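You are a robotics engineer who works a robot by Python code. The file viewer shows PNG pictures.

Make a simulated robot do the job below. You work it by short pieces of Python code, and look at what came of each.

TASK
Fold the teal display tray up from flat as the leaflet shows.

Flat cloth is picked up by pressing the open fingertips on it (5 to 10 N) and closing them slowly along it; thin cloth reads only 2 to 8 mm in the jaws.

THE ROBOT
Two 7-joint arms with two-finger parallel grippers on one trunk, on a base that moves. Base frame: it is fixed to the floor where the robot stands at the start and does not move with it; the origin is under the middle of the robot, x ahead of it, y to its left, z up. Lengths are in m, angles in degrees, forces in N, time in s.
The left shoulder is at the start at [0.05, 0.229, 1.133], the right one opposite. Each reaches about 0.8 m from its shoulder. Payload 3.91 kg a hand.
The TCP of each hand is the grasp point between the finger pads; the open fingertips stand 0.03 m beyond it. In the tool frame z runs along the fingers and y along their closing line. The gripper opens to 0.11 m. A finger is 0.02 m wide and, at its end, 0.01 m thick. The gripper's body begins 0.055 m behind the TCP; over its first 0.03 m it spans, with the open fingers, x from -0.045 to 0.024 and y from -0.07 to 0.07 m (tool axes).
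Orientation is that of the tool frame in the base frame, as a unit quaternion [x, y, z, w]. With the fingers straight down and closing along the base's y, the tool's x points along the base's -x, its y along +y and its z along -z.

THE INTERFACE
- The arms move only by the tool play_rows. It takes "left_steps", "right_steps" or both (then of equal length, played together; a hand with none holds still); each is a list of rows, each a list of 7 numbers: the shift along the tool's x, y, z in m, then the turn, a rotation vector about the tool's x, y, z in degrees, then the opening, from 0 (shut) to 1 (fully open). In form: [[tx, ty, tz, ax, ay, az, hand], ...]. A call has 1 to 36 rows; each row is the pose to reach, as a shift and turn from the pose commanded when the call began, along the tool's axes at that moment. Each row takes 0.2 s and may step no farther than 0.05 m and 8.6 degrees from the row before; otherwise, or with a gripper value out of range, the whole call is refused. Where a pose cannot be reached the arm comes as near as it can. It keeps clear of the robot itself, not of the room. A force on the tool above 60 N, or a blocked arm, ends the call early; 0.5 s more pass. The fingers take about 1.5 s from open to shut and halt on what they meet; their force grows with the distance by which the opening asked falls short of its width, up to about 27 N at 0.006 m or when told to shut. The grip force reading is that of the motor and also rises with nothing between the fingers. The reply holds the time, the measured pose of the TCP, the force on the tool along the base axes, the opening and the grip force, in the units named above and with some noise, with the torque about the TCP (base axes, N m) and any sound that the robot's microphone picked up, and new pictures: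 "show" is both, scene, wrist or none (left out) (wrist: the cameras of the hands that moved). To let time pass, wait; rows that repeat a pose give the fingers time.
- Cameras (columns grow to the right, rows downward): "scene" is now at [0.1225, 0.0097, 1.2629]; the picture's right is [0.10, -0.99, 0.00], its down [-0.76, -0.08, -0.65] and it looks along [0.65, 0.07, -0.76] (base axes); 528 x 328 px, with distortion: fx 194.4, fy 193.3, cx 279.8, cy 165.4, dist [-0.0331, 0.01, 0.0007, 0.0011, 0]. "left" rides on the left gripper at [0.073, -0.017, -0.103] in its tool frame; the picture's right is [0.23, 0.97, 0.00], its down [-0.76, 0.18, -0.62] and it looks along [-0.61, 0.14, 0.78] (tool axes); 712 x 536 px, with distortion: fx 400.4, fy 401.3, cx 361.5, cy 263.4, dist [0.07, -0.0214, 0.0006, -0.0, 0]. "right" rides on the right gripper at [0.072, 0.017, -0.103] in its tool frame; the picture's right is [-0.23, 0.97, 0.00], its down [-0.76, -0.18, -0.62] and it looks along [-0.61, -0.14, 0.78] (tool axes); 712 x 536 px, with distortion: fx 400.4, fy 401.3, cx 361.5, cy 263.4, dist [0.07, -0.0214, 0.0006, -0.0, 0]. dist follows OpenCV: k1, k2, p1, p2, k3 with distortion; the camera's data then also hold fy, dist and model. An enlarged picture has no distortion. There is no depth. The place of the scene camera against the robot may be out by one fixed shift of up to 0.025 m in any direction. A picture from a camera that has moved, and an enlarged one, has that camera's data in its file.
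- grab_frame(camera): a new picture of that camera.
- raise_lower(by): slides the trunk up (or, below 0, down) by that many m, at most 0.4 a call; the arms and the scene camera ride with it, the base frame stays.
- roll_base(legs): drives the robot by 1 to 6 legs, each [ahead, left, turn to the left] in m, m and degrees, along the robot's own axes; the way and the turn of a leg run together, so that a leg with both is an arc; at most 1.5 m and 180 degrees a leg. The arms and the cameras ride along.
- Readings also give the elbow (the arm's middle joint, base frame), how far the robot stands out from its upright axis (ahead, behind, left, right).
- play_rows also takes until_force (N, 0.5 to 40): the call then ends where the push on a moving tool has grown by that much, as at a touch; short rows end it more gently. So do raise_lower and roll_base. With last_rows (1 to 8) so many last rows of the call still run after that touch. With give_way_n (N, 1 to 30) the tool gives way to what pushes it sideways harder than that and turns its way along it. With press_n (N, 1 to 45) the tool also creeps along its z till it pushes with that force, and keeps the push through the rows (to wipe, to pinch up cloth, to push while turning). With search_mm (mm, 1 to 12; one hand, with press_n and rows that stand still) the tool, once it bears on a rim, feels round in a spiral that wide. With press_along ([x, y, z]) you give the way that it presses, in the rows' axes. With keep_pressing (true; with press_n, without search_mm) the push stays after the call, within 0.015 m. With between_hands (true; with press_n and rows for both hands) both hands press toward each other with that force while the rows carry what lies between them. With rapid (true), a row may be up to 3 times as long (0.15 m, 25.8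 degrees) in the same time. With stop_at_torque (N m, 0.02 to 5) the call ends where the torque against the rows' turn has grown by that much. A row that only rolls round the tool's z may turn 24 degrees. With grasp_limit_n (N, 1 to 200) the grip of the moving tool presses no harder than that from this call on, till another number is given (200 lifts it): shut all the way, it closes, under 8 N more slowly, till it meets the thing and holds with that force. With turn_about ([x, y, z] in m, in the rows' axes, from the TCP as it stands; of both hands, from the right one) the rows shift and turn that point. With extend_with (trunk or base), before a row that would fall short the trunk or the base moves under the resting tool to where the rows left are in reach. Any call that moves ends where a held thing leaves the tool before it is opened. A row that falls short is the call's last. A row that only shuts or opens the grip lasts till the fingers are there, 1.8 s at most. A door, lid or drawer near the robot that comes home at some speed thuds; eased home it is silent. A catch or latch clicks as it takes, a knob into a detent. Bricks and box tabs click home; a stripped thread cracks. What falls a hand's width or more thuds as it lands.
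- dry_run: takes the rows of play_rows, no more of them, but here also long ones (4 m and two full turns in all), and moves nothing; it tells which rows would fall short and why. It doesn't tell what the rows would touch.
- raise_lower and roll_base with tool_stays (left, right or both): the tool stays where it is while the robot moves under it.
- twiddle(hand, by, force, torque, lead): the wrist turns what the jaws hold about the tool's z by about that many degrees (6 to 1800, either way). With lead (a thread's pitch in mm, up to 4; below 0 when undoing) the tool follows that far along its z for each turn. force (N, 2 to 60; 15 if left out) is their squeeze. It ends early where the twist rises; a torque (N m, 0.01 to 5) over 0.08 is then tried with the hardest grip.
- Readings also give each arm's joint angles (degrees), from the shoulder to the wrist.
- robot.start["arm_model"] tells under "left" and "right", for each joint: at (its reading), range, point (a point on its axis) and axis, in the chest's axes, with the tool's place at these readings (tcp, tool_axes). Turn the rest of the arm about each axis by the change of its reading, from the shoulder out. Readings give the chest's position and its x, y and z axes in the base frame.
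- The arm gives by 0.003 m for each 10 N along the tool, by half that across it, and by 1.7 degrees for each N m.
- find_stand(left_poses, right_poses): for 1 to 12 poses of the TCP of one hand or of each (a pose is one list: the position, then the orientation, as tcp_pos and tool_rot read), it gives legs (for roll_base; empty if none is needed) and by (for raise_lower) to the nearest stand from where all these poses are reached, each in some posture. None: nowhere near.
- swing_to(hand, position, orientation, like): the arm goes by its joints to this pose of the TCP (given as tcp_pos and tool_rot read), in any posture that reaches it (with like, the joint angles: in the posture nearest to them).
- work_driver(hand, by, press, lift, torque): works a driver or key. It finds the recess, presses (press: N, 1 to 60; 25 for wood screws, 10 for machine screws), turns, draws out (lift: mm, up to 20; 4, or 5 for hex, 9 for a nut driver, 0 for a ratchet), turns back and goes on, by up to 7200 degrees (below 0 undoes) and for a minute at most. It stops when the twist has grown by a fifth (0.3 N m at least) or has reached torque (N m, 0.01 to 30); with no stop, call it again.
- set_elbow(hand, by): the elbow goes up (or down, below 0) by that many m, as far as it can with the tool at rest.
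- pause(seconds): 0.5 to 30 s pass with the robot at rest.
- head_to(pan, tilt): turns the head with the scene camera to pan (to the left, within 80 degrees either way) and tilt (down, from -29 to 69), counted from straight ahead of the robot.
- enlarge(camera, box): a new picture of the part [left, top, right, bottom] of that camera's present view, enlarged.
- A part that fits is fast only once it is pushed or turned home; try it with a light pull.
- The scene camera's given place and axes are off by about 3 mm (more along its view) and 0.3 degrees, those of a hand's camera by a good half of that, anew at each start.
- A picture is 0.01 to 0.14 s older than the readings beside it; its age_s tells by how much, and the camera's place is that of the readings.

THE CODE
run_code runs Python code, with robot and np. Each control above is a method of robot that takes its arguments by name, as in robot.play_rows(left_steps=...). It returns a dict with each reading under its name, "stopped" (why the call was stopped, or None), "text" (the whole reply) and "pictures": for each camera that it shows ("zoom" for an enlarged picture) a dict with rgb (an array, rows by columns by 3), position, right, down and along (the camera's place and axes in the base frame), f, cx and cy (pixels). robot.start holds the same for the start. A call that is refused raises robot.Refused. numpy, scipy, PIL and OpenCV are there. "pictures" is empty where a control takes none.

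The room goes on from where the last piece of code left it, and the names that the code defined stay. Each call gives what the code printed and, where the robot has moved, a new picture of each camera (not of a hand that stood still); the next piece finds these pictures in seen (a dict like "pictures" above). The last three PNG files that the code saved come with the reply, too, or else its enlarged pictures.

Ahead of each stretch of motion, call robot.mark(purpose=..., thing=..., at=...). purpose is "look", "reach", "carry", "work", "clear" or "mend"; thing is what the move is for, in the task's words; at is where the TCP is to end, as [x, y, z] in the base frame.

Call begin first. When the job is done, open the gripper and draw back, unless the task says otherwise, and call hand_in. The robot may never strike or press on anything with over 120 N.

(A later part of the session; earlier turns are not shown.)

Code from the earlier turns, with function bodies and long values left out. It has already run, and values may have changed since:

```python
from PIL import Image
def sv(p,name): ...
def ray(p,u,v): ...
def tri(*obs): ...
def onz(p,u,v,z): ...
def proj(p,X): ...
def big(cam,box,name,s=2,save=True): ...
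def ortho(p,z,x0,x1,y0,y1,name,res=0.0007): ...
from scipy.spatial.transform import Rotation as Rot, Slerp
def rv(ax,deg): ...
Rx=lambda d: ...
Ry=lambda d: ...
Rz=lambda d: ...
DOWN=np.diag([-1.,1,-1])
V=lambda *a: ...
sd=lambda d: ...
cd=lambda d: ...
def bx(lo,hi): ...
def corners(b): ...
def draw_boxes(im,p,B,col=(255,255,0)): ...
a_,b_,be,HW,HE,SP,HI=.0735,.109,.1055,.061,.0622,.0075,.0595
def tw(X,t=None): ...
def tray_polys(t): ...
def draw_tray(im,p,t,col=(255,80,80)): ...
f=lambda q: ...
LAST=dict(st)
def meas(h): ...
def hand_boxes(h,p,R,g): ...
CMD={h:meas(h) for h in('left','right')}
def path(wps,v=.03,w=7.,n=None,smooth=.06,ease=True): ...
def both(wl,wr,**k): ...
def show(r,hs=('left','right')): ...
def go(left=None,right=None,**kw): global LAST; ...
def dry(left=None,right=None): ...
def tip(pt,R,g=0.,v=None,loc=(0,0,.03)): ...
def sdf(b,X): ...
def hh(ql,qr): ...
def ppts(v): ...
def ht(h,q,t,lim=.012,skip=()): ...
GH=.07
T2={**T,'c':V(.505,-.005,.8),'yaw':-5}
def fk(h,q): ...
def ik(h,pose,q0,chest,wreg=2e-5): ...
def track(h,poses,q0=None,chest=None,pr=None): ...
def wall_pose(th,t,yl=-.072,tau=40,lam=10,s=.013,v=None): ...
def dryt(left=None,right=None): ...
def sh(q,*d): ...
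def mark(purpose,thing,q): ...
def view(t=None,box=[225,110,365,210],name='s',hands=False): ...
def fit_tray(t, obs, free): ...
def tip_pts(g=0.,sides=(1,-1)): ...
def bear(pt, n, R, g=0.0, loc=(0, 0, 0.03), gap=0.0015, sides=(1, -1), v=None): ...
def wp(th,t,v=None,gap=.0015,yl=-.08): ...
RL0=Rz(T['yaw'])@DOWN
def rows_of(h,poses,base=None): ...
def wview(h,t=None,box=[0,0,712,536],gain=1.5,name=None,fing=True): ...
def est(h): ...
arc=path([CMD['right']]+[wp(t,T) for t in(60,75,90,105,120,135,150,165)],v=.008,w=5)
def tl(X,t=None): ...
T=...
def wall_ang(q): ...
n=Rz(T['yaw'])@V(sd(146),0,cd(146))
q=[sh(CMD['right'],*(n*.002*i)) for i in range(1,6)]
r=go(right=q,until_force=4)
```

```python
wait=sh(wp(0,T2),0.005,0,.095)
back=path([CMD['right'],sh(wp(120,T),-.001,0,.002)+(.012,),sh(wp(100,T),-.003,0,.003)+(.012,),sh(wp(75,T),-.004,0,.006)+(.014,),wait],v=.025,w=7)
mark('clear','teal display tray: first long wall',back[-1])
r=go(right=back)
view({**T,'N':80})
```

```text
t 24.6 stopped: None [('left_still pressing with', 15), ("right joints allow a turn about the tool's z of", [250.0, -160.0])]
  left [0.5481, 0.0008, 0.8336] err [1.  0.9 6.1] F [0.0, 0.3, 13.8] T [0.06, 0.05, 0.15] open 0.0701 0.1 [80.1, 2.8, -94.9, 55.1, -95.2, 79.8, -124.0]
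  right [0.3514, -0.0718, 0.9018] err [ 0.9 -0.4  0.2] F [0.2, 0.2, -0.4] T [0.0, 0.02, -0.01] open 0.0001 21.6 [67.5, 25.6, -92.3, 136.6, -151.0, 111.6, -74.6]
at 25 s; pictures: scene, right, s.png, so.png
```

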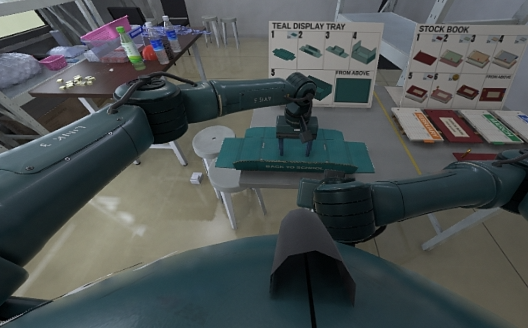

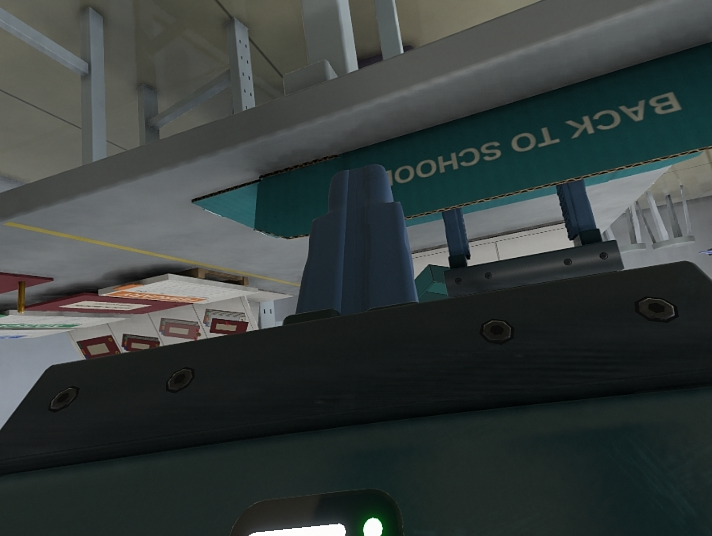

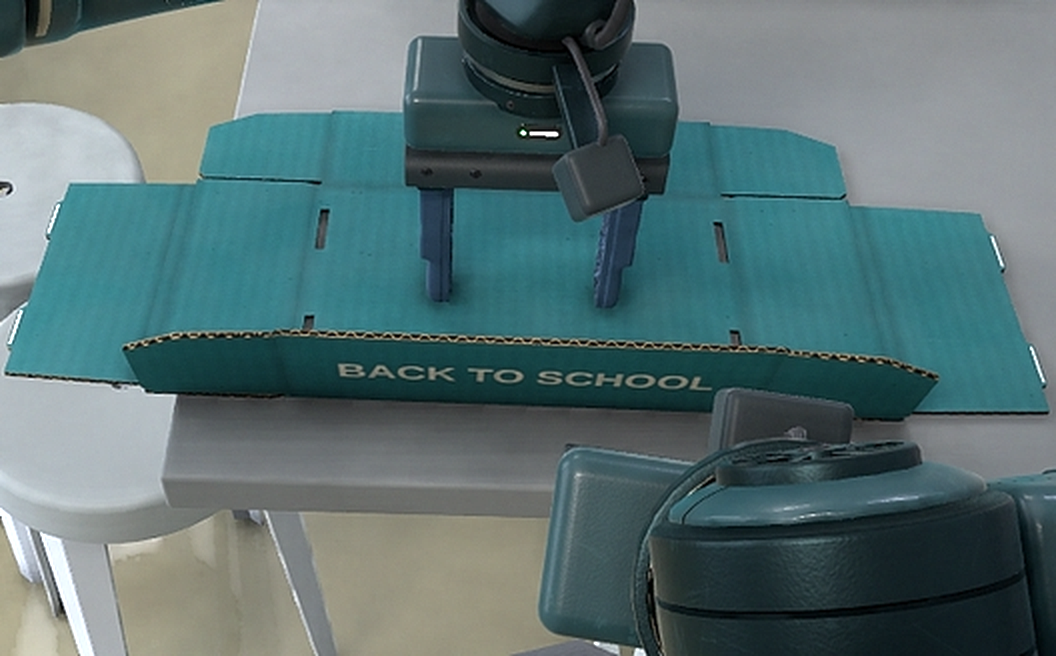

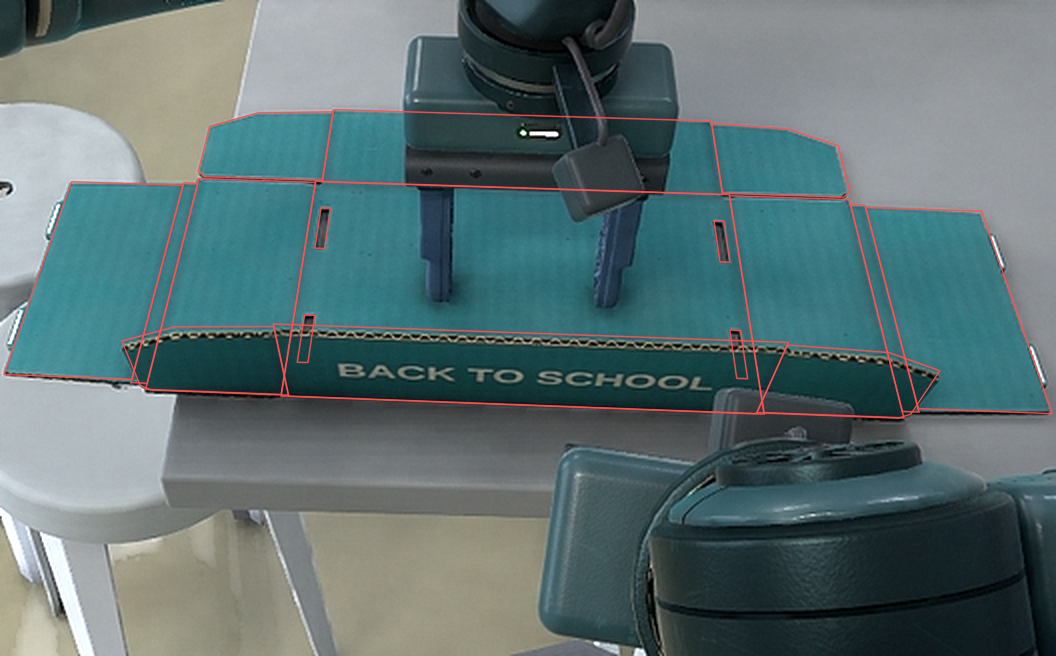

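```python
T['N']=78
m=meas('left'); CMD['left']=(est('left'),RL0,GH); print(CMD['left'][0])
turn=180+T2['yaw']-T['yaw']+1
mark('work','teal display tray: turn the blank half round on the table',tip(T2['c'],RL0))
p0=V(m[0][0],m[0][1],.8335)
r=go(left=[(p0,RL0,.08),(p0+V(0,0,.0003),RL0,.095),(p0,RL0,.11)])
d=T2['c']-T['c']; d[2]=0
q=[CMD['left']]*2+path([(p0+d*s,Rz(turn*s)@RL0,.11) for s in np.linspace(0,1,7)],w=8)
print(len(q))
r=go(left=q,press_n=12,keep_pressing=True)
view({**T2,'N':0,'F':78},box=[215,115,375,225])
```

```text
[0.5481 0.0007 0.8267]
t 25.7 stopped: None [("left joints allow a turn about the tool's z of", [40.0, -300.0])]
  left [0.5474, -0.0, 0.8331] err [-0.7 -0.8 -0.4] F [-0.5, -1.5, 2.6] T [-0.02, 0.03, 0.0] open 0.1092 0.0 [80.2, 3.1, -95.0, 55.9, -95.2, 79.9, -123.9]
  right [0.3525, -0.0706, 0.9008] err [ 2.   0.8 -0.8] F [-0.3, -0.6, -0.2] T [0.02, -0.03, 0.0] open 0.0001 21.2 [67.5, 25.6, -92.2, 136.6, -150.9, 111.6, -74.6]
26
t 31.3 stopped: None [('left_still pressing with', 12), ("left joints allow a turn about the tool's z of", [230.0, -140.0])]
  left [0.5052, -0.0076, 0.8326] err [0.3 0.2 6.7] F [1.3, 1.0, 13.5] T [0.18, 0.0, -0.47] open 0.1095 0.0 [76.7, 7.4, -90.2, 69.5, -101.8, 83.5, 57.1]
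  right [0.352, -0.0705, 0.9007] err [ 1.5  0.9 -0.9] F [-0.5, -0.2, -0.4] T [-0.01, 0.0, 0.0] open 0.0001 21.1 [67.5, 25.6, -92.3, 136.5, -150.9, 111.5, -74.6]
at 31 s; pictures: scene, left, s.png, so.png
```

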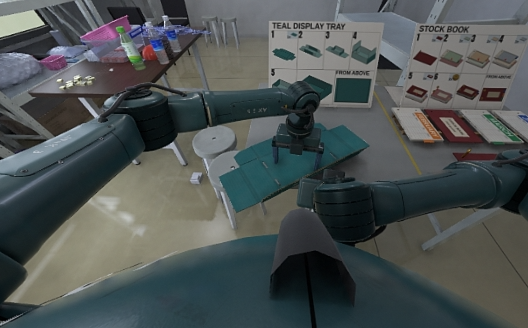

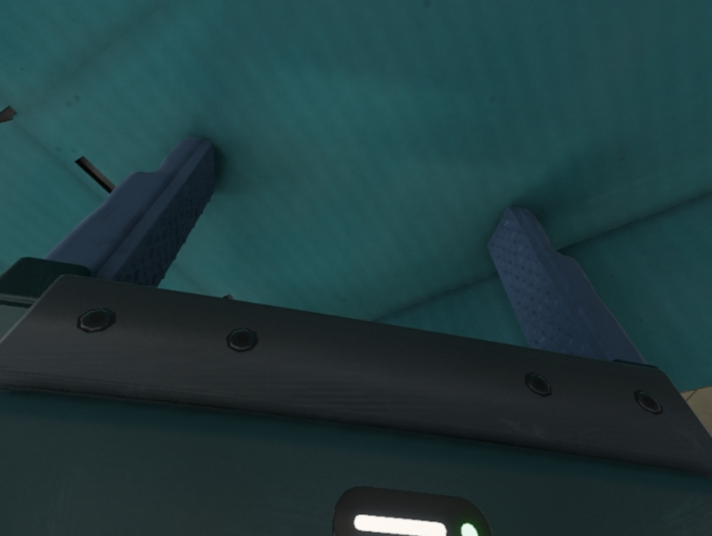

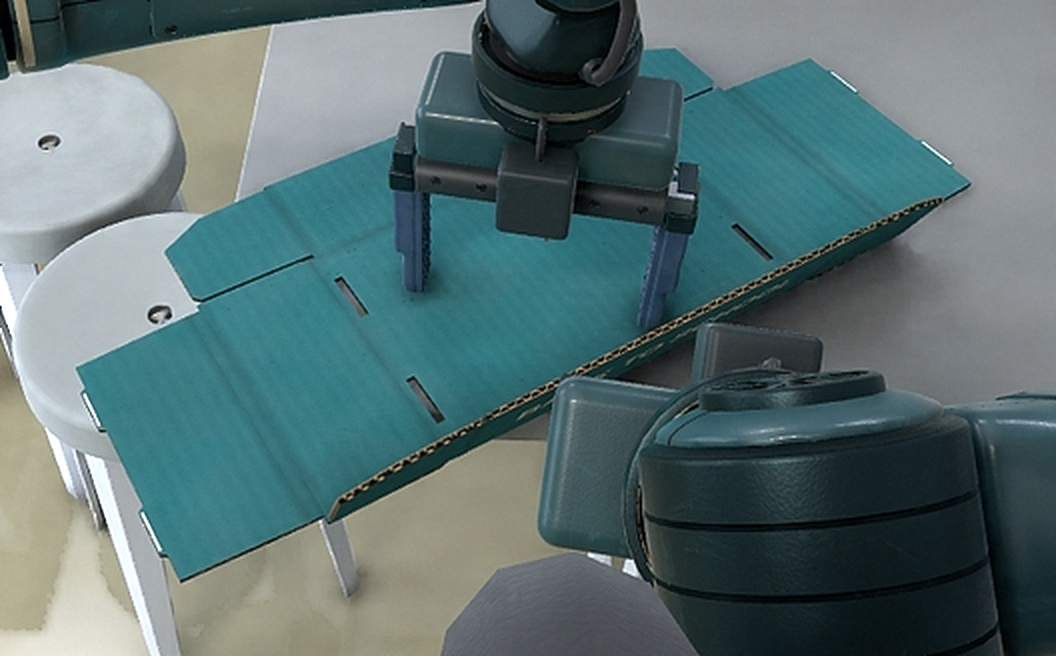

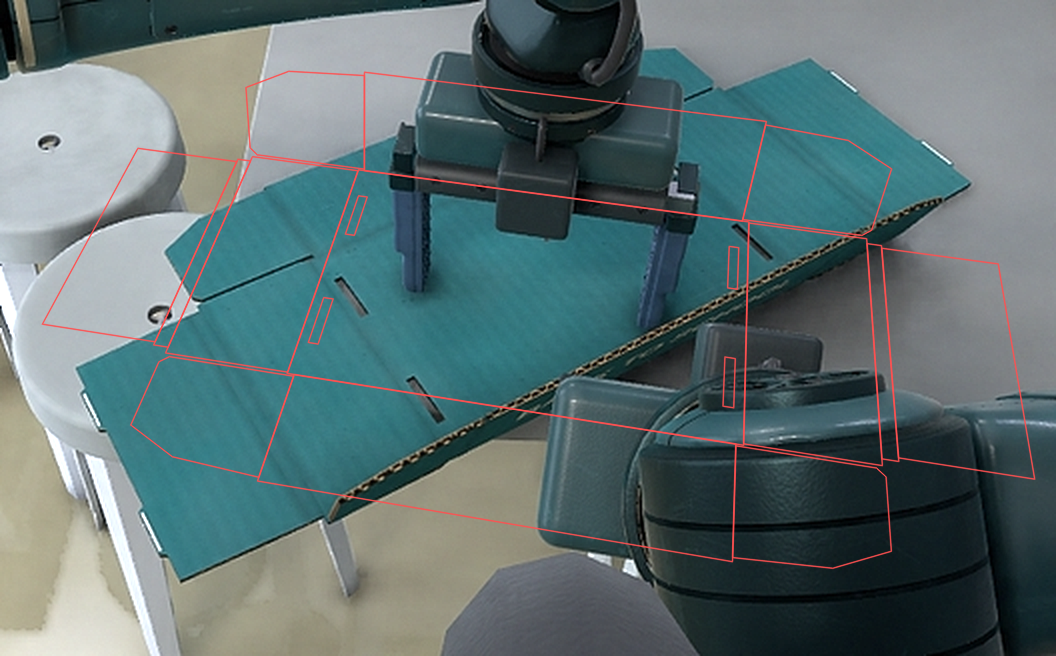

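```python
T=fit_tray({**T,'yaw':36},[('s','slotL1','c',351,296),('s','slotL-1','c',425,399),('s','slotR-1','c',752,242),('s','L2',3,181,579),('s','L2',2,77,368),('s','R2',2,810,59),('s','R2',3,971,184),('s','F',2,265,188),('s','NR',3,941,201),('s','NL',3,331,517)],['x','y','yaw','N'])
def pinchA(t,g=0.,dz=0): return tip(tw([-a_,0,.026+dz],t),Rz(t['yaw']+90)@DOWN,g)
def lerpT(s): return {**T,'c':T['c']+(T2['c']-T['c'])*s,'yaw':T['yaw']+(175-T['yaw'])*s}
c=CMD['left']; m=meas('left'); print(np.degrees(Rot.from_matrix(c[1].T@pinchA(T)[1]).as_rotvec()))
out=Rz(T['yaw'])@V(-.004,0,0)
up=[(m[0],c[1],.11),(m[0]+V(.001,.001,.02),Rz(-4)@c[1],.105,.015),(m[0]+V(-.008,-.008,.072),Rz(-24)@c[1],.075),sh(pinchA(T,.05,.047),*out),sh(pinchA(T,.045),*out)+(.018,)]
Lp=path(up)
for q in Lp: print(q[0],hh(q,CMD['right']),ht('left',q,T))
tr=path([pinchA(lerpT(s)) for s in np.linspace(0,1,10)],w=7.5)
print(len(Lp),len(tr),min(hh(q,CMD['right']) for q in tr),[ht('right',CMD['right'],lerpT(s),.02) for s in np.linspace(0,1,15)])
print(dryt(Lp+tr))
```

```text
{'x': np.float64(0.5231), 'y': np.float64(-0.0165), 'yaw': np.float64(36.6669), 'N': np.float64(65.3585)} res [-2.1  0.4 -1.4  1.3 -0.3  0.2 -2.9  4.6 -4.5 -1.9 -1.8 -2.5  2.8  0.
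 -3.2 -1.1  5.9  1.5  6.2 -7.1]
[ 0.      0.     48.8509]
[ 0.5059 -0.0069  0.8389] (0.0769, 'body', 'tip+1') [('floor', 'tip+1', 5.9)]
[ 0.5062 -0.0066  0.8517] (0.0773, 'body', 'tip+1') []
[ 0.5049 -0.0078  0.8723] (0.0791, 'body', 'tip+1') []
[ 0.5015 -0.0112  0.8945] (0.0844, 'body', 'body') []
[ 0.497  -0.0159  0.9046] (0.0749, 'body', 'body') []
[ 0.4873 -0.0279  0.9053] (0.062, 'body', 'body') []
[ 0.4736 -0.0459  0.9057] (0.0465, 'body', 'body') []
[ 0.4629 -0.0602  0.906 ] (0.0349, 'body', 'body') []
[ 0.4609 -0.0628  0.904 ] (0.0324, 'body', 'body') []
[ 0.4609 -0.0628  0.8883] (0.0324, 'body', 'body') [('N', 'tip+1', 2.2)]
[ 0.4609 -0.0628  0.8692] (0.0287, 'body', 'fin+1') [('N', 'tip+1', 1.4)]
[ 0.4609 -0.0628  0.859 ] (0.0221, 'body', 'tip+1') [('N', 'fin+1', 1.1)]
12 20 (0.0269, 'body', 'tip+1') [[], [], [], [('NL', 'tip+1', 19.2)], [('NL', 'tip-1', 17.6)], [], [], [], [], [], [], [], [], [], []]
every row is in reach
at 31 s; pictures: scene
```

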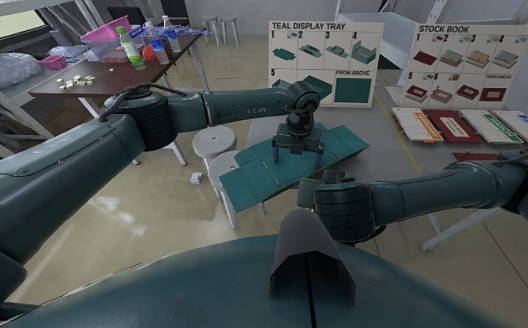

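```python
box=[245,160,305,205]
p1=big('scene',box,'c1',save=False)
r=robot.pause(seconds=3); LAST.update(r)
p2=big('scene',box,'c2',save=False)
for p,n in((p1,'c1'),(p2,'c2')):
    im=np.clip(p['big']*1.6,0,255).astype(np.uint8); draw_tray(im,p,T); Image.fromarray(im).save(n+'.png')
view(T,box=[215,115,375,225],name='s') if 0 else None
```

```text
at 34 s; pictures: scene, c1.png, c2.png
```

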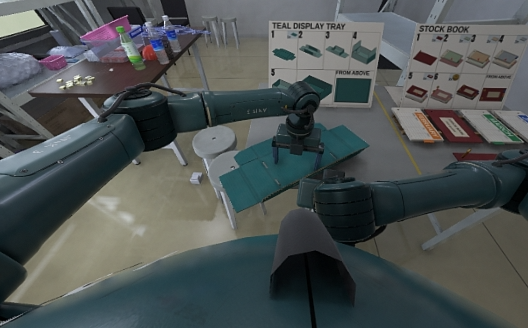

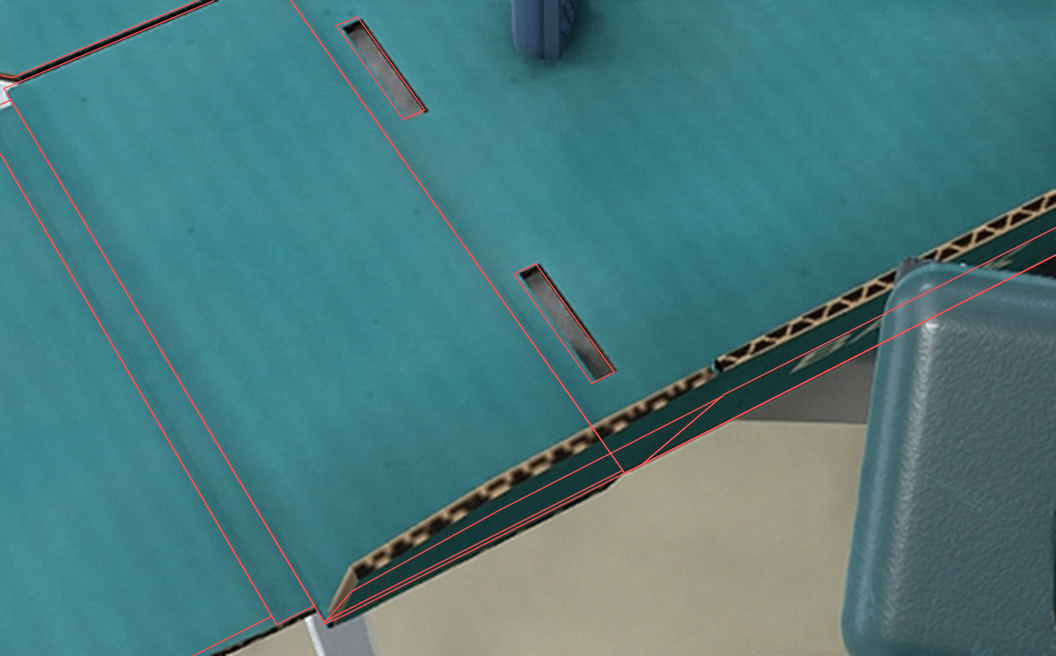

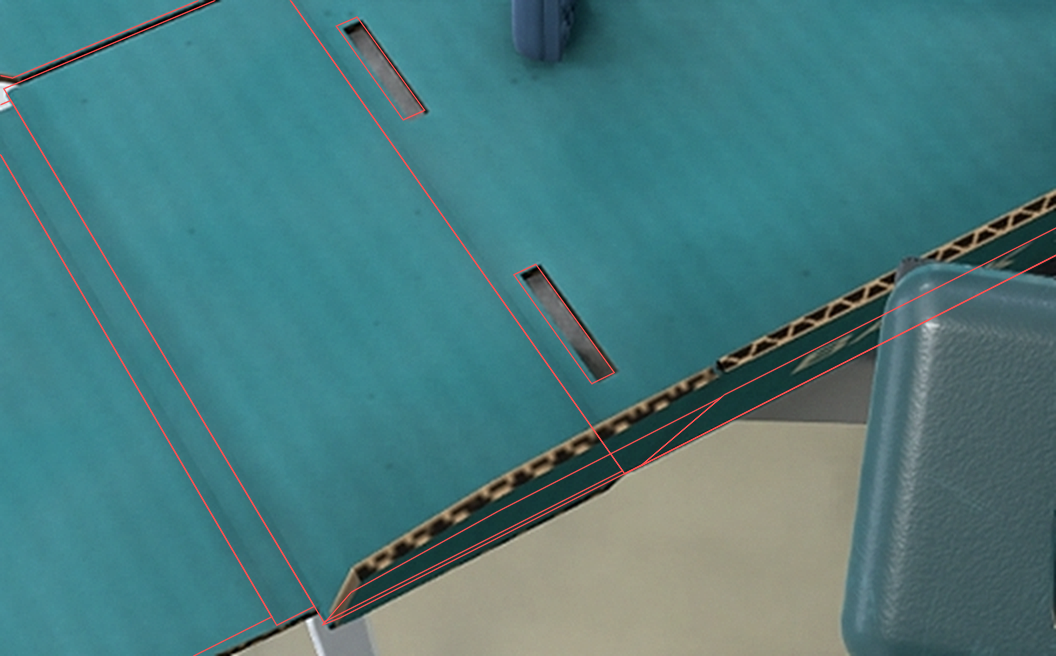

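```python
T=fit_tray(T,[('c2','slotL1','c',384,68),('c2','slotL-1','c',567,323),('s','slotR-1','c',752,242),('s','R2',2,810,59),('s','R2',3,971,184),('s','F',2,265,188),('c2','N',2,718,366),('c2','NL',4,355,569)],['x','y','yaw','N'])
out=Rz(T['yaw'])@V(-.007,0,0)
up=[(m[0],c[1],.11),(m[0]+V(.001,.001,.02),Rz(-4)@c[1],.105,.015),(m[0]+V(-.010,-.012,.070),Rz(-24)@c[1],.08),sh(pinchA(T,.06,.05),*(out+V(.004,.006,0))),sh(pinchA(T,.05),*out)+(.018,)]
Lp=path(up)
for q in Lp: print(q[0],hh(q,CMD['right']),ht('left',q,T))
```

```text
{'x': np.float64(0.5174), 'y': np.float64(-0.0146), 'yaw': np.float64(34.4513), 'N': np.float64(67.1008)} res [-20.2   4.  -34.   11.2  -0.5  13.3   9.3   9.7  10.5  18.5  -3.   -1.9
 -46.1  37.3  85.  -55.4]
[ 0.5059 -0.0069  0.8387] (0.077, 'body', 'tip+1') [('floor', 'tip+1', 5.7)]
[ 0.5062 -0.0066  0.8509] (0.0772, 'body', 'tip+1') []
[ 0.5049 -0.0083  0.8691] (0.0779, 'body', 'tip+1') []
[ 0.501  -0.013   0.8894] (0.0827, 'body', 'tip+1') []
[ 0.4959 -0.0188  0.902 ] (0.0751, 'body', 'body') []
[ 0.4881 -0.0261  0.9049] (0.0635, 'body', 'body') []
[ 0.476  -0.0362  0.907 ] (0.0489, 'body', 'body') []
[ 0.4637 -0.0462  0.9084] (0.0352, 'body', 'body') []
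[ 0.4558 -0.0533  0.909 ] (0.0265, 'body', 'body') []
[ 0.4534 -0.0565  0.9043] (0.0241, 'body', 'body') []
[ 0.4518 -0.0589  0.8874] (0.0227, 'body', 'body') [('N', 'tip+1', 8.9)]
[ 0.4511 -0.06    0.8688] (0.0205, 'body', 'fin+1') [('N', 'tip+1', 8.8)]
[ 0.451  -0.0602  0.859 ] (0.0141, 'body', 'fin+1') [('N', 'fin+1', 8.3)]
at 34 s; pictures: none, as the robot has not moved
```

```python
T=fit_tray(T,[('c2','slotL1','c',384,68),('c2','slotL-1','c',567,323),('s','slotR-1','c',752,242),('s','R2',2,810,59),('s','R2',3,971,184),('s','F',2,265,188),('c2','N',2,718,366),('c2','NL',3,355,569)],['x','y','yaw','N'])
out=Rz(T['yaw'])@V(-.003,0,0)
up=[(m[0],c[1],.11),(m[0]+V(.001,.001,.02),Rz(-4)@c[1],.105,.015),(m[0]+V(-.010,-.012,.070),Rz(-24)@c[1],.08),sh(pinchA(T,.06,.05),*(out+V(.003,.005,0))),sh(pinchA(T,.048),*out)+(.018,)]
Lp=path(up)
for q in Lp: print(q[0],hh(q,CMD['right']),ht('left',q,T))
```

```text
{'x': np.float64(0.5236), 'y': np.float64(-0.0175), 'yaw': np.float64(36.9284), 'N': np.float64(70.3386)} res [ 0.7 -0.5  3.2 -0.9  1.2 -1.1 -1.8 -3.6  3.3 -1.8 -1.9 -0.7  0.3 -0.7
 -3.8  2.7]
[ 0.5059 -0.0069  0.8385] (0.077, 'body', 'tip+1') [('floor', 'tip+1', 5.5)]
[ 0.5062 -0.0066  0.8502] (0.0771, 'body', 'tip+1') []
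[ 0.505  -0.0079  0.8675] (0.0776, 'body', 'tip+1') []
[ 0.5014 -0.0122  0.8873] (0.0821, 'body', 'tip+1') []
[ 0.4966 -0.0179  0.901 ] (0.0764, 'body', 'body') []
[ 0.4905 -0.0255  0.9046] (0.0665, 'body', 'body') []
[ 0.481  -0.0377  0.9069] (0.0546, 'body', 'body') []
[ 0.4715 -0.0501  0.9084] (0.0438, 'body', 'body') []
[ 0.4657 -0.058   0.909 ] (0.0371, 'body', 'body') []
[ 0.4641 -0.0607  0.9036] (0.0355, 'body', 'body') []
[ 0.463  -0.0626  0.8868] (0.0345, 'body', 'body') [('N', 'tip+1', 7.8)]
[ 0.4625 -0.0634  0.8687] (0.0296, 'body', 'fin+1') [('N', 'tip+1', 7.1)]
[ 0.4624 -0.0635  0.859 ] (0.0233, 'body', 'tip+1') [('N', 'fin+1', 6.5)]
at 34 s; pictures: none, as the robot has not moved
```

```python
CMD['left']=(est('left'),c[1],.11)
mark('mend','teal display tray: pinch its standing wall, as the fingertips slipped on the floor',pinchA(T))
r=go(left=Lp)
if not r['stopped']:
    CMD['left']=(meas('left')[0],)+CMD['left'][1:]
    r=go(left=[sh(pinchA(T,.034),*out*.6),sh(pinchA(T,.02),*out*.3),pinchA(T,.006),pinchA(T,0)])
view({**T,'N':90},box=[215,115,375,225])
```

```text
t 37.2 stopped: None [("left joints allow a turn about the tool's z of", [190.0, -150.0])]
  left [0.461, -0.0612, 0.8581] err [-1.4  2.3 -0.9] F [-0.2, -0.3, 0.2] T [-0.02, 0.02, 0.0] open 0.0497 0.0 [79.8, 1.8, -91.6, 74.3, -99.5, 85.5, 20.0]
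  right [0.3526, -0.0706, 0.9005] err [ 2.1  0.8 -1.1] F [-0.3, 0.1, -0.2] T [-0.02, 0.04, 0.01] open 0.0001 21.0 [67.5, 25.6, -92.2, 136.6, -150.9, 111.6, -74.6]
t 39.9 stopped: None [("left joints allow a turn about the tool's z of", [190.0, -170.0])]
  left [0.4663, -0.0617, 0.8626] err [ 1.5 -0.   3.6] F [0.5, -0.7, 4.2] T [0.05, -0.06, 0.04] open 0.0024 26.3 [80.1, 1.3, -91.3, 72.9, -99.2, 85.7, 19.2]
  right [0.3525, -0.0707, 0.9005] err [ 2.   0.7 -1.1] F [-0.5, -0.8, 0.3] T [0.01, 0.01, -0.01] open 0.0001 21.4 [67.5, 25.6, -92.2, 136.5, -150.9, 111.5, -74.6]
at 40 s; pictures: scene, left, s.png, so.png
```

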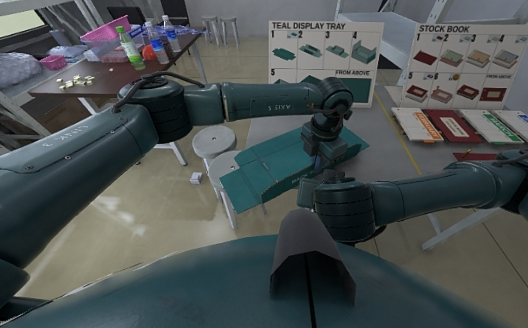

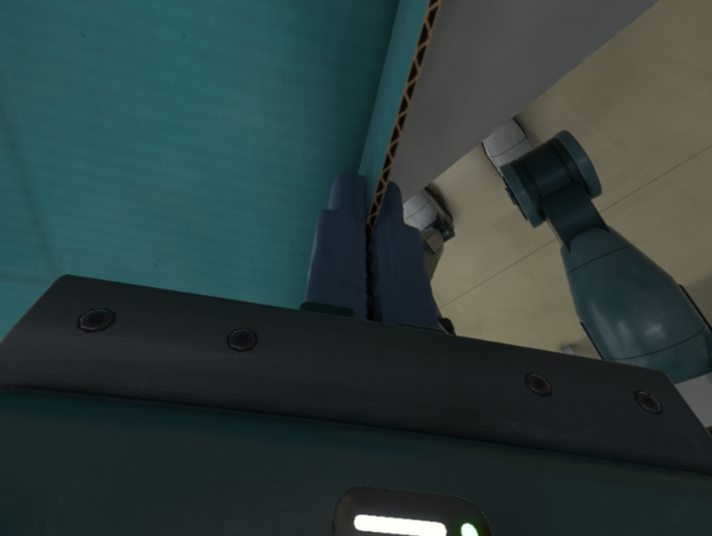

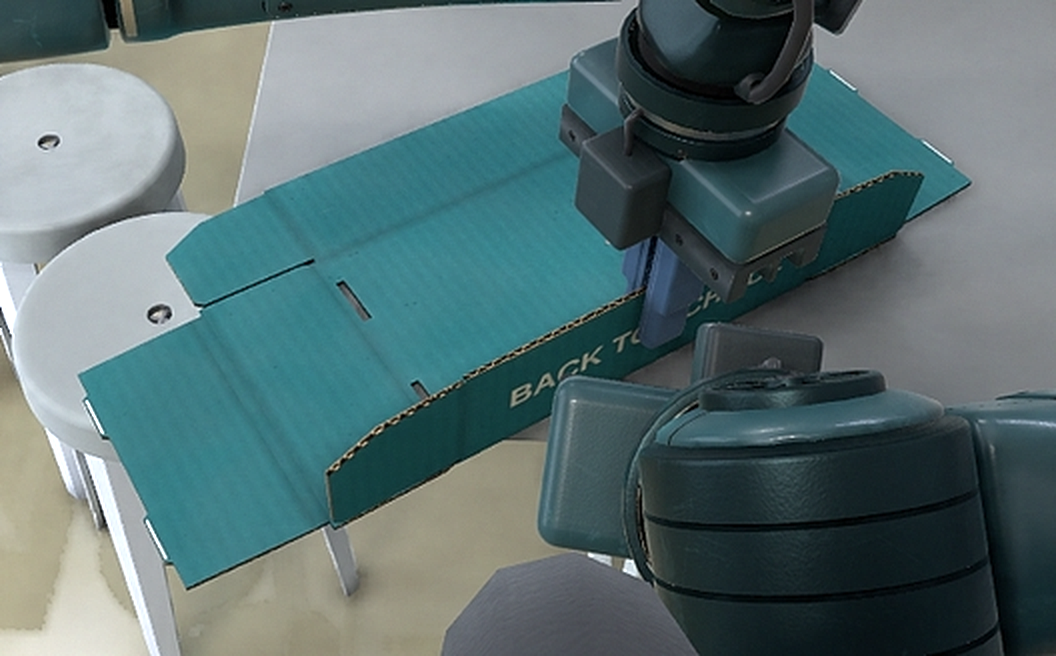

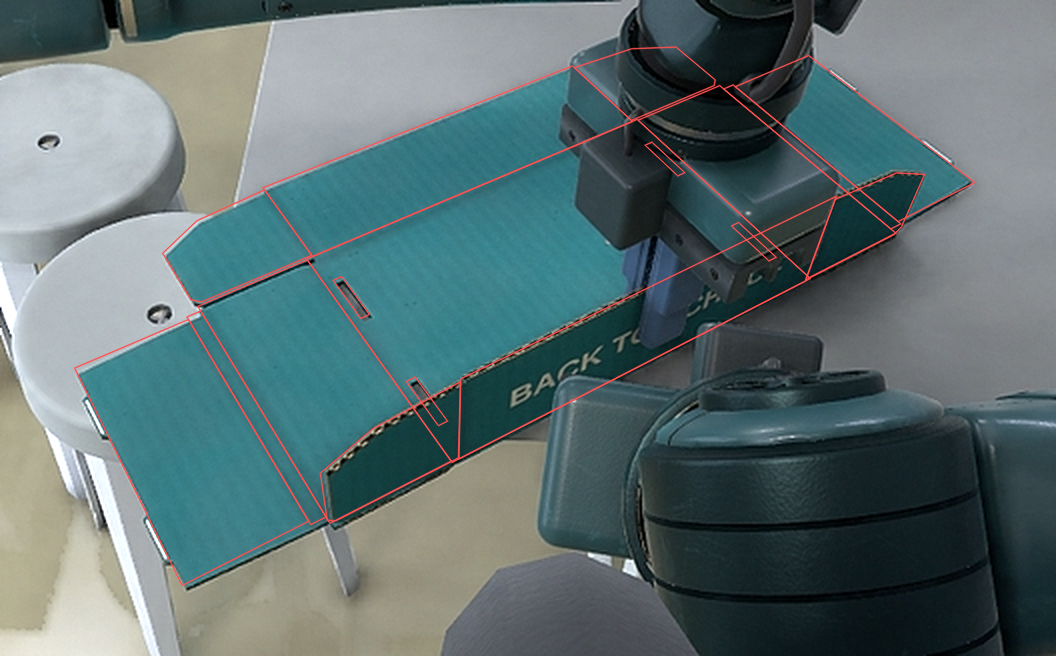

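```python
tr=path([CMD['left']]+[pinchA(lerpT(s),dz=.004) for s in np.linspace(0.03,1,10)],w=7.5)
mark('carry','teal display tray: turn the blank half round on the table',tr[-1])
r=go(left=tr,stop_at_torque=.5)
view({**T2,'N':0,'F':90},box=[215,115,375,225])
```

```text
t 44.3 stopped: None [("left joints allow a turn about the tool's z of", [300.0, -40.0])]
  left [0.5792, -0.011, 0.8633] err [1.  0.4 0.3] F [0.3, 0.4, 0.6] T [-0.04, 0.07, 0.0] open 0.0023 26.1 [80.0, -4.6, -85.5, 39.9, -100.2, 85.9, 129.4]
  right [0.3526, -0.0706, 0.9004] err [ 2.1  0.8 -1.2] F [-1.1, -0.3, -0.1] T [-0.01, 0.01, -0.02] open 0.0001 21.3 [67.5, 25.6, -92.2, 136.6, -150.9, 111.5, -74.6]
at 44 s; pictures: scene, left, s.png, so.png
```

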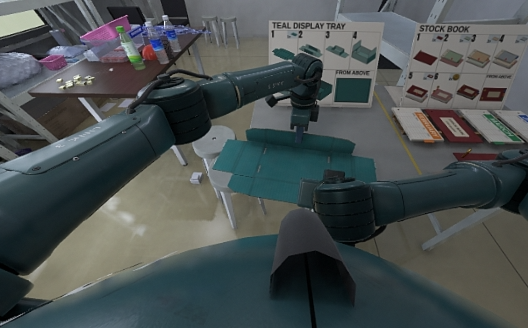

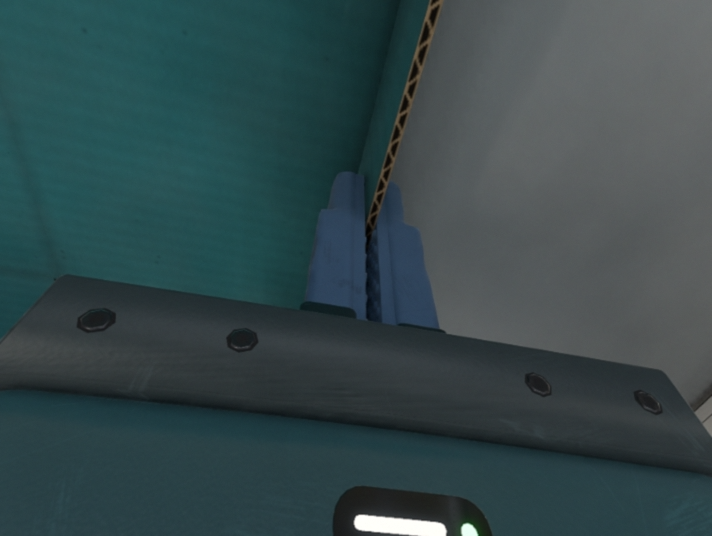

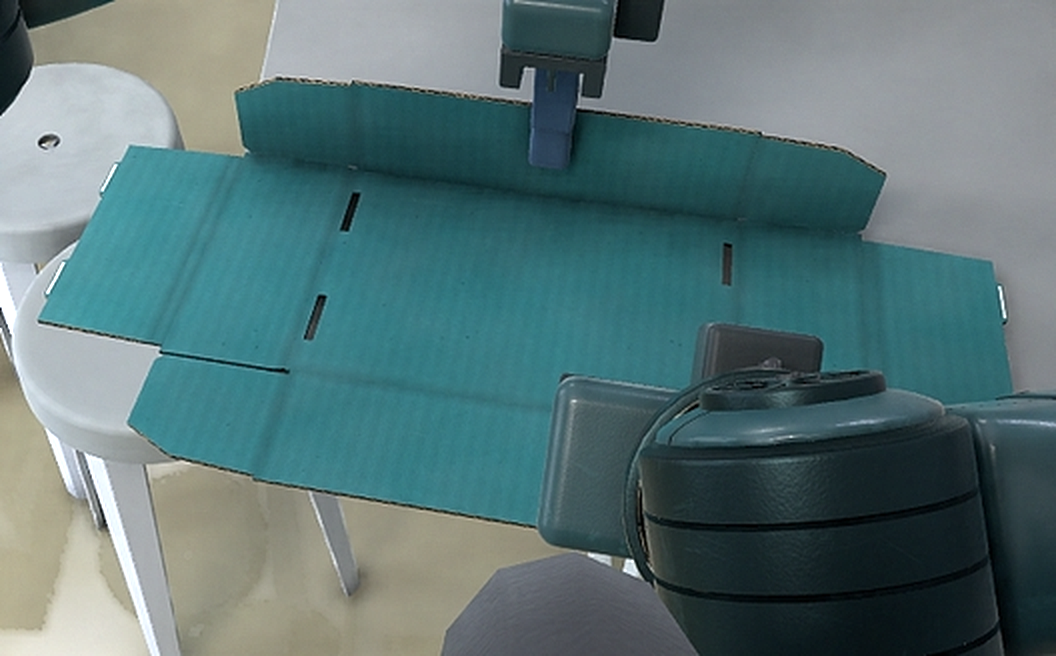

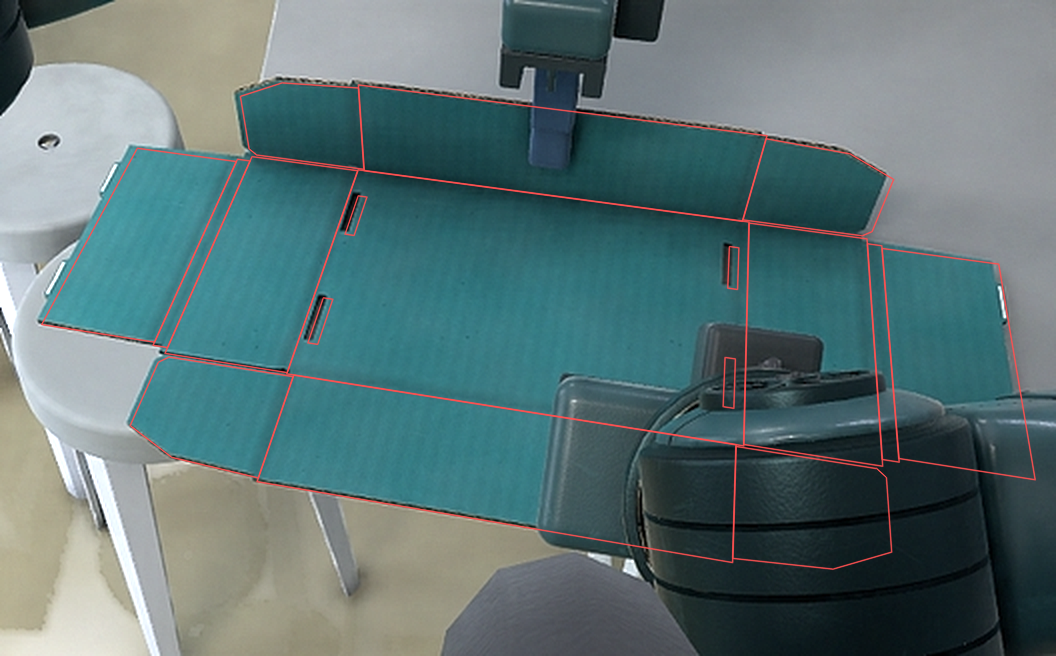

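```python
T=fit_tray({**T2,'N':0,'F':90},[('s','slotL1','c',350,212),('s','slotL-1','c',315,317),('s','slotR1','c',727,264),('s','L2',3,39,321),('s','L2',2,130,145),('s','R2',2,993,262),('s','N',2,254,477)],['x','y','yaw'])
T['F']=70
def wp(th,t,v=None,gap=.0015,yl=-.07):
    if th<=50: return wall_pose(th,t,yl=yl,tau=40,lam=0,v=v,s=.015)
    lam=np.interp(th,[70,140],[0,28])
    R=Rz(t['yaw'])@Ry(-40)@Rx(lam)@DOWN; e=V(-cd(th),0,sd(th)); n=Rz(t['yaw'])@V(sd(th),0,cd(th))
    return bear(tw(V(-a_,yl+.005*sd(lam),-.0013)+.048*e,t),n,R,loc=(-.01,0,.03),gap=gap,v=v)
c=CMD['left']; hold=tip(tw([.024,.02,0]),c[1],.054)
pre=sh(wp(-7,T),-.004,0,0)
wl=[(c[0],c[1],.054),(c[0]+V(.001,0,.035),c[1],.054,.02),(c[0]+V(-.008,.006,.048),c[1],.054,.02),sh(hold,.003,-.004,.07)+(.02,),sh(hold,0,0,.045)+(.02,),sh(hold,0,0,.004)+(.02,)]
wr=[CMD['right'],sh(pre,-.02,0,.05),sh(pre,-.016,0,.02),pre]
Lp,Rp=both(wl,wr)
for a,b in zip(Lp,Rp): print(tl(a[0]),ht('left',a,T),ht('right',b,T))
for th in(90,105,120,135,145): print(th,hh(hold,wp(th,T)),ht('left',hold,{**T,'N':th},skip=['floor']))
ths=(20,50,70,90,110,130,146)
print(dryt(Lp+[hold]*7,Rp+[wp(t,T) for t in ths]))
```

```text
{'x': np.float64(0.5069), 'y': np.float64(-0.0024), 'yaw': np.float64(-4.9253)} res [ 1.3  0.3  0.6  0.2  0.5 -0.  -1.7  0.3  2.9  0.6 -0.9 -1.8 -2.   0.5]
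[ 0.0724 -0.0028  0.0693] [('F', 'tip+1', 5.1)] []
[ 0.0728 -0.0028  0.0852] [('F', 'tip+1', 5.5)] []
[ 0.0701 -0.0011  0.1026] [] []
[0.055  0.0058 0.1075] [] []
[0.0344 0.013  0.1037] [] []
[0.0259 0.0177 0.0954] [] []
[0.024  0.02   0.0749] [] [('N', 'tip-1', 10.6)]
[0.024  0.02   0.0564] [] [('N', 'tip-1', 10.6)]
[0.024  0.02   0.0415] [('floor', 'tip+1', 11.5)] [('N', 'tip-1', 10.1)]
[0.024 0.02  0.034] [('floor', 'tip+1', 4.0)] [('N', 'tip-1', 9.1)]
90 (0.0619, 'body', 'tip+1') []
105 (0.0561, 'body', 'tip+1') []
120 (0.0523, 'body', 'body') []
135 (0.0481, 'body', 'body') []
145 (0.046, 'body', 'body') [('N', 'fin-1', 6.5)]
every row is in reach
at 44 s; pictures: scene
```

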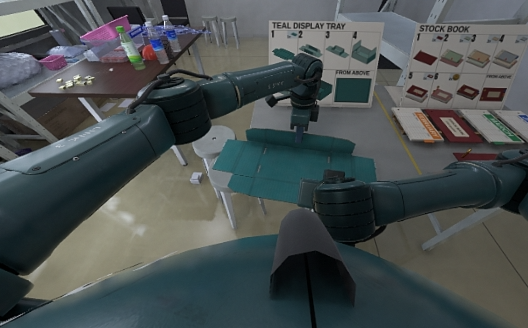

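```python
mark('reach','teal display tray: its floor and second long wall',pre)
r=go([wl[0]]+Lp,[CMD['right']]+Rp)
if not r['stopped']:
    mark('work','teal display tray: hold its floor down',hold)
    r=go(left=[CMD['left']]*4,press_n=20,keep_pressing=True)
view(T,box=[215,115,375,225])
```

```text
t 48.2 stopped: None [("left joints allow a turn about the tool's z of", [310.0, -30.0]), ("right joints allow a turn about the tool's z of", [240.0, -150.0])]
  left [0.5338, 0.0147, 0.8369] err [ 1.3 -0.8 -0.1] F [0.2, 0.4, -0.5] T [0.03, -0.03, 0.0] open 0.0537 0.2 [76.2, 8.0, -87.3, 64.1, -102.6, 84.7, 141.3]
  right [0.347, -0.0592, 0.7975] err [ 0.6 -0.  -0.2] F [0.4, -0.4, 0.6] T [-0.02, 0.0, -0.01] open 0.0001 21.6 [76.6, 16.6, -121.4, 125.2, -154.7, 94.8, -52.8]
t 49.3 stopped: None [('left_mean force', [-1.36, 1.44, 11.57]), ('left_still pressing with', 20), ('right_mean force', [0.24, 0.1, 0.15]), ("left joints allow a turn about the tool's z of", [310.0, -30.0])]
  left [0.5332, 0.0162, 0.8334] err [-0.5  0.7 10.7] F [-2.6, 3.6, 21.3] T [0.11, 0.21, 0.0] open 0.0537 0.1 [75.6, 7.7, -87.5, 63.0, -102.9, 84.1, 140.8]
  right [0.3461, -0.0597, 0.7973] err [-0.3 -0.5 -0.4] F [-0.3, 0.9, 0.1] T [-0.03, 0.0, 0.03] open 0.0001 21.2 [76.6, 16.6, -121.5, 125.1, -154.7, 94.7, -52.8]
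at 49 s; pictures: scene, right, left, s.png, so.png
```

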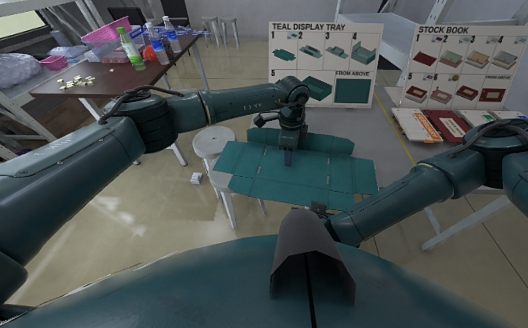

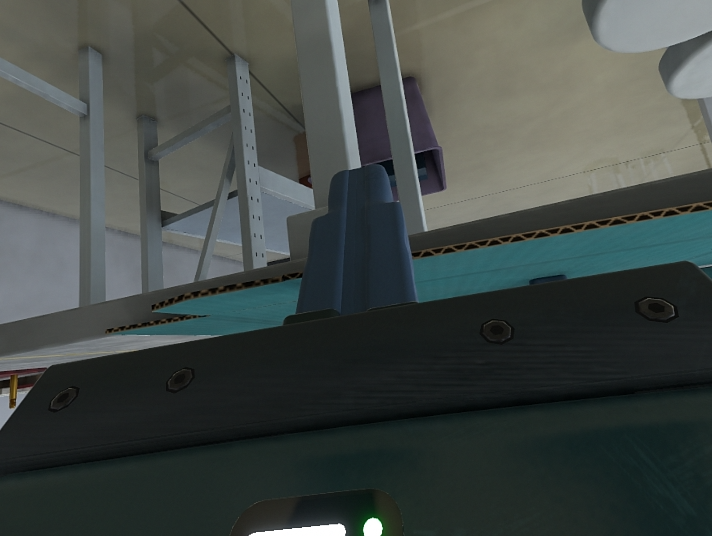

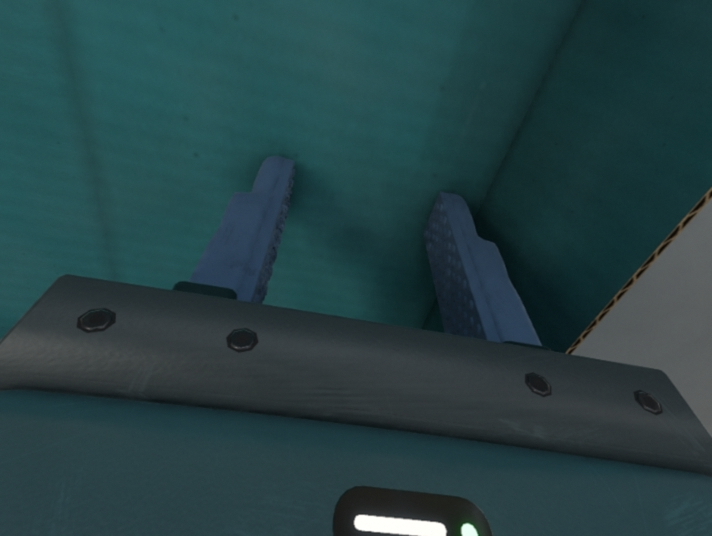

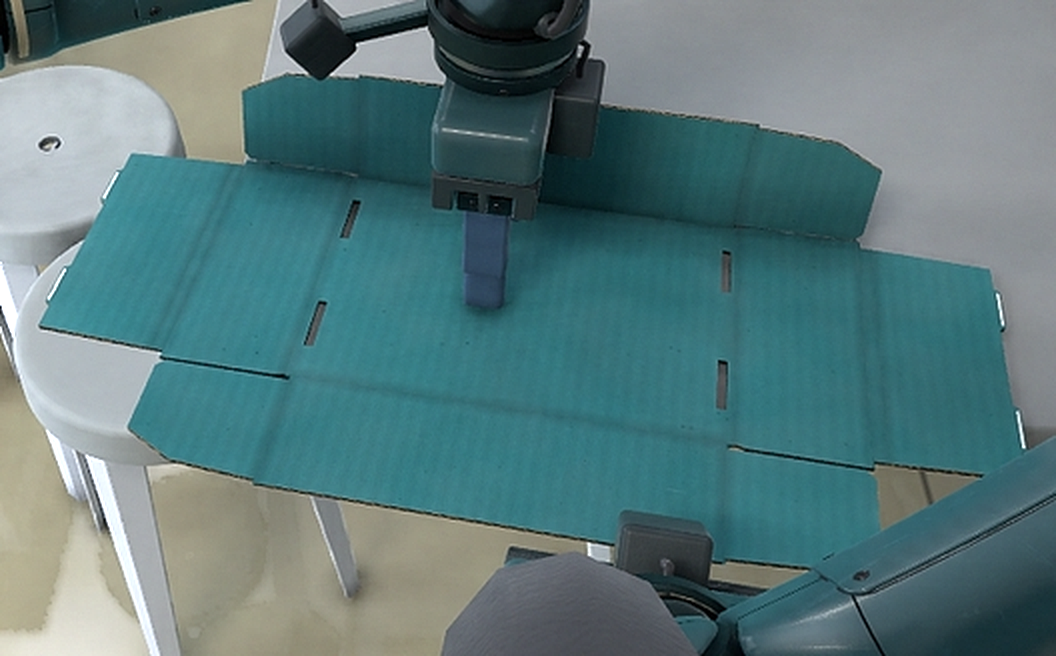

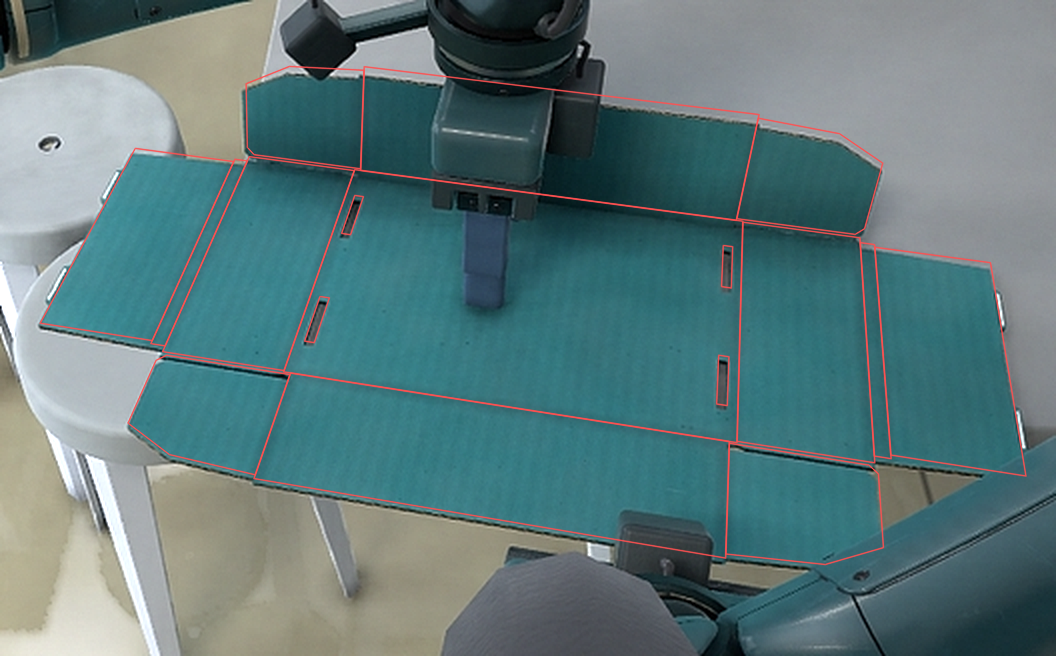

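```python
T=fit_tray(T,[('s','slotL1','c',351,219),('s','slotL-1','c',315,323),('s','slotR1','c',726,271),('s','slotR-1','c',722,385),('s','N',2,253,483),('s','F',2,360,76),('s','F',3,756,125)],['x','y','yaw','F'])
arc=path([CMD['right']]+[wp(t,T) for t in(5,20,35,50,62,75,90,105,120,135,147)],v=.01,w=5)
mark('work','teal display tray: fold the second long wall up',arc[-1])
r=go(right=arc+[arc[-1]]*5); print(wall_ang(meas('right')))
view({**T,'N':140},box=[215,115,375,225])
```

```text
{'x': np.float64(0.5037), 'y': np.float64(-0.0021), 'yaw': np.float64(-4.8899), 'F': np.float64(77.8842)} res [-0.3 -0.7 -0.   0.4  0.4 -0.9  0.2 -0.5 -1.5  1.  -1.6 -0.5  3.1 -0.6]
t 53.6 stopped: None [('left_mean force', [0.44, 1.5, 19.46]), ('left_still pressing with', 20), ('right_mean force', [-3.73, -0.46, 7.03]), ("right joints allow a turn about the tool's z of", [330.0, -100.0])]
  left [0.5347, 0.0153, 0.832] err [ 1.  -0.2  9.3] F [0.7, 1.9, 19.0] T [0.08, 0.19, 0.19] open 0.0535 0.1 [75.6, 7.5, -87.4, 62.7, -102.9, 84.0, 140.9]
  right [0.4343, -0.0779, 0.8506] err [-1.6  0.4  4. ] F [-3.0, 0.4, 5.2] T [0.0, -0.11, 0.03] open 0.0001 20.5 [84.0, 43.7, -116.6, 124.4, -163.4, 47.7, -70.3]
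(np.float64(139.2), np.float64(0.0492))
at 54 s; pictures: scene, right, s.png, so.png
```

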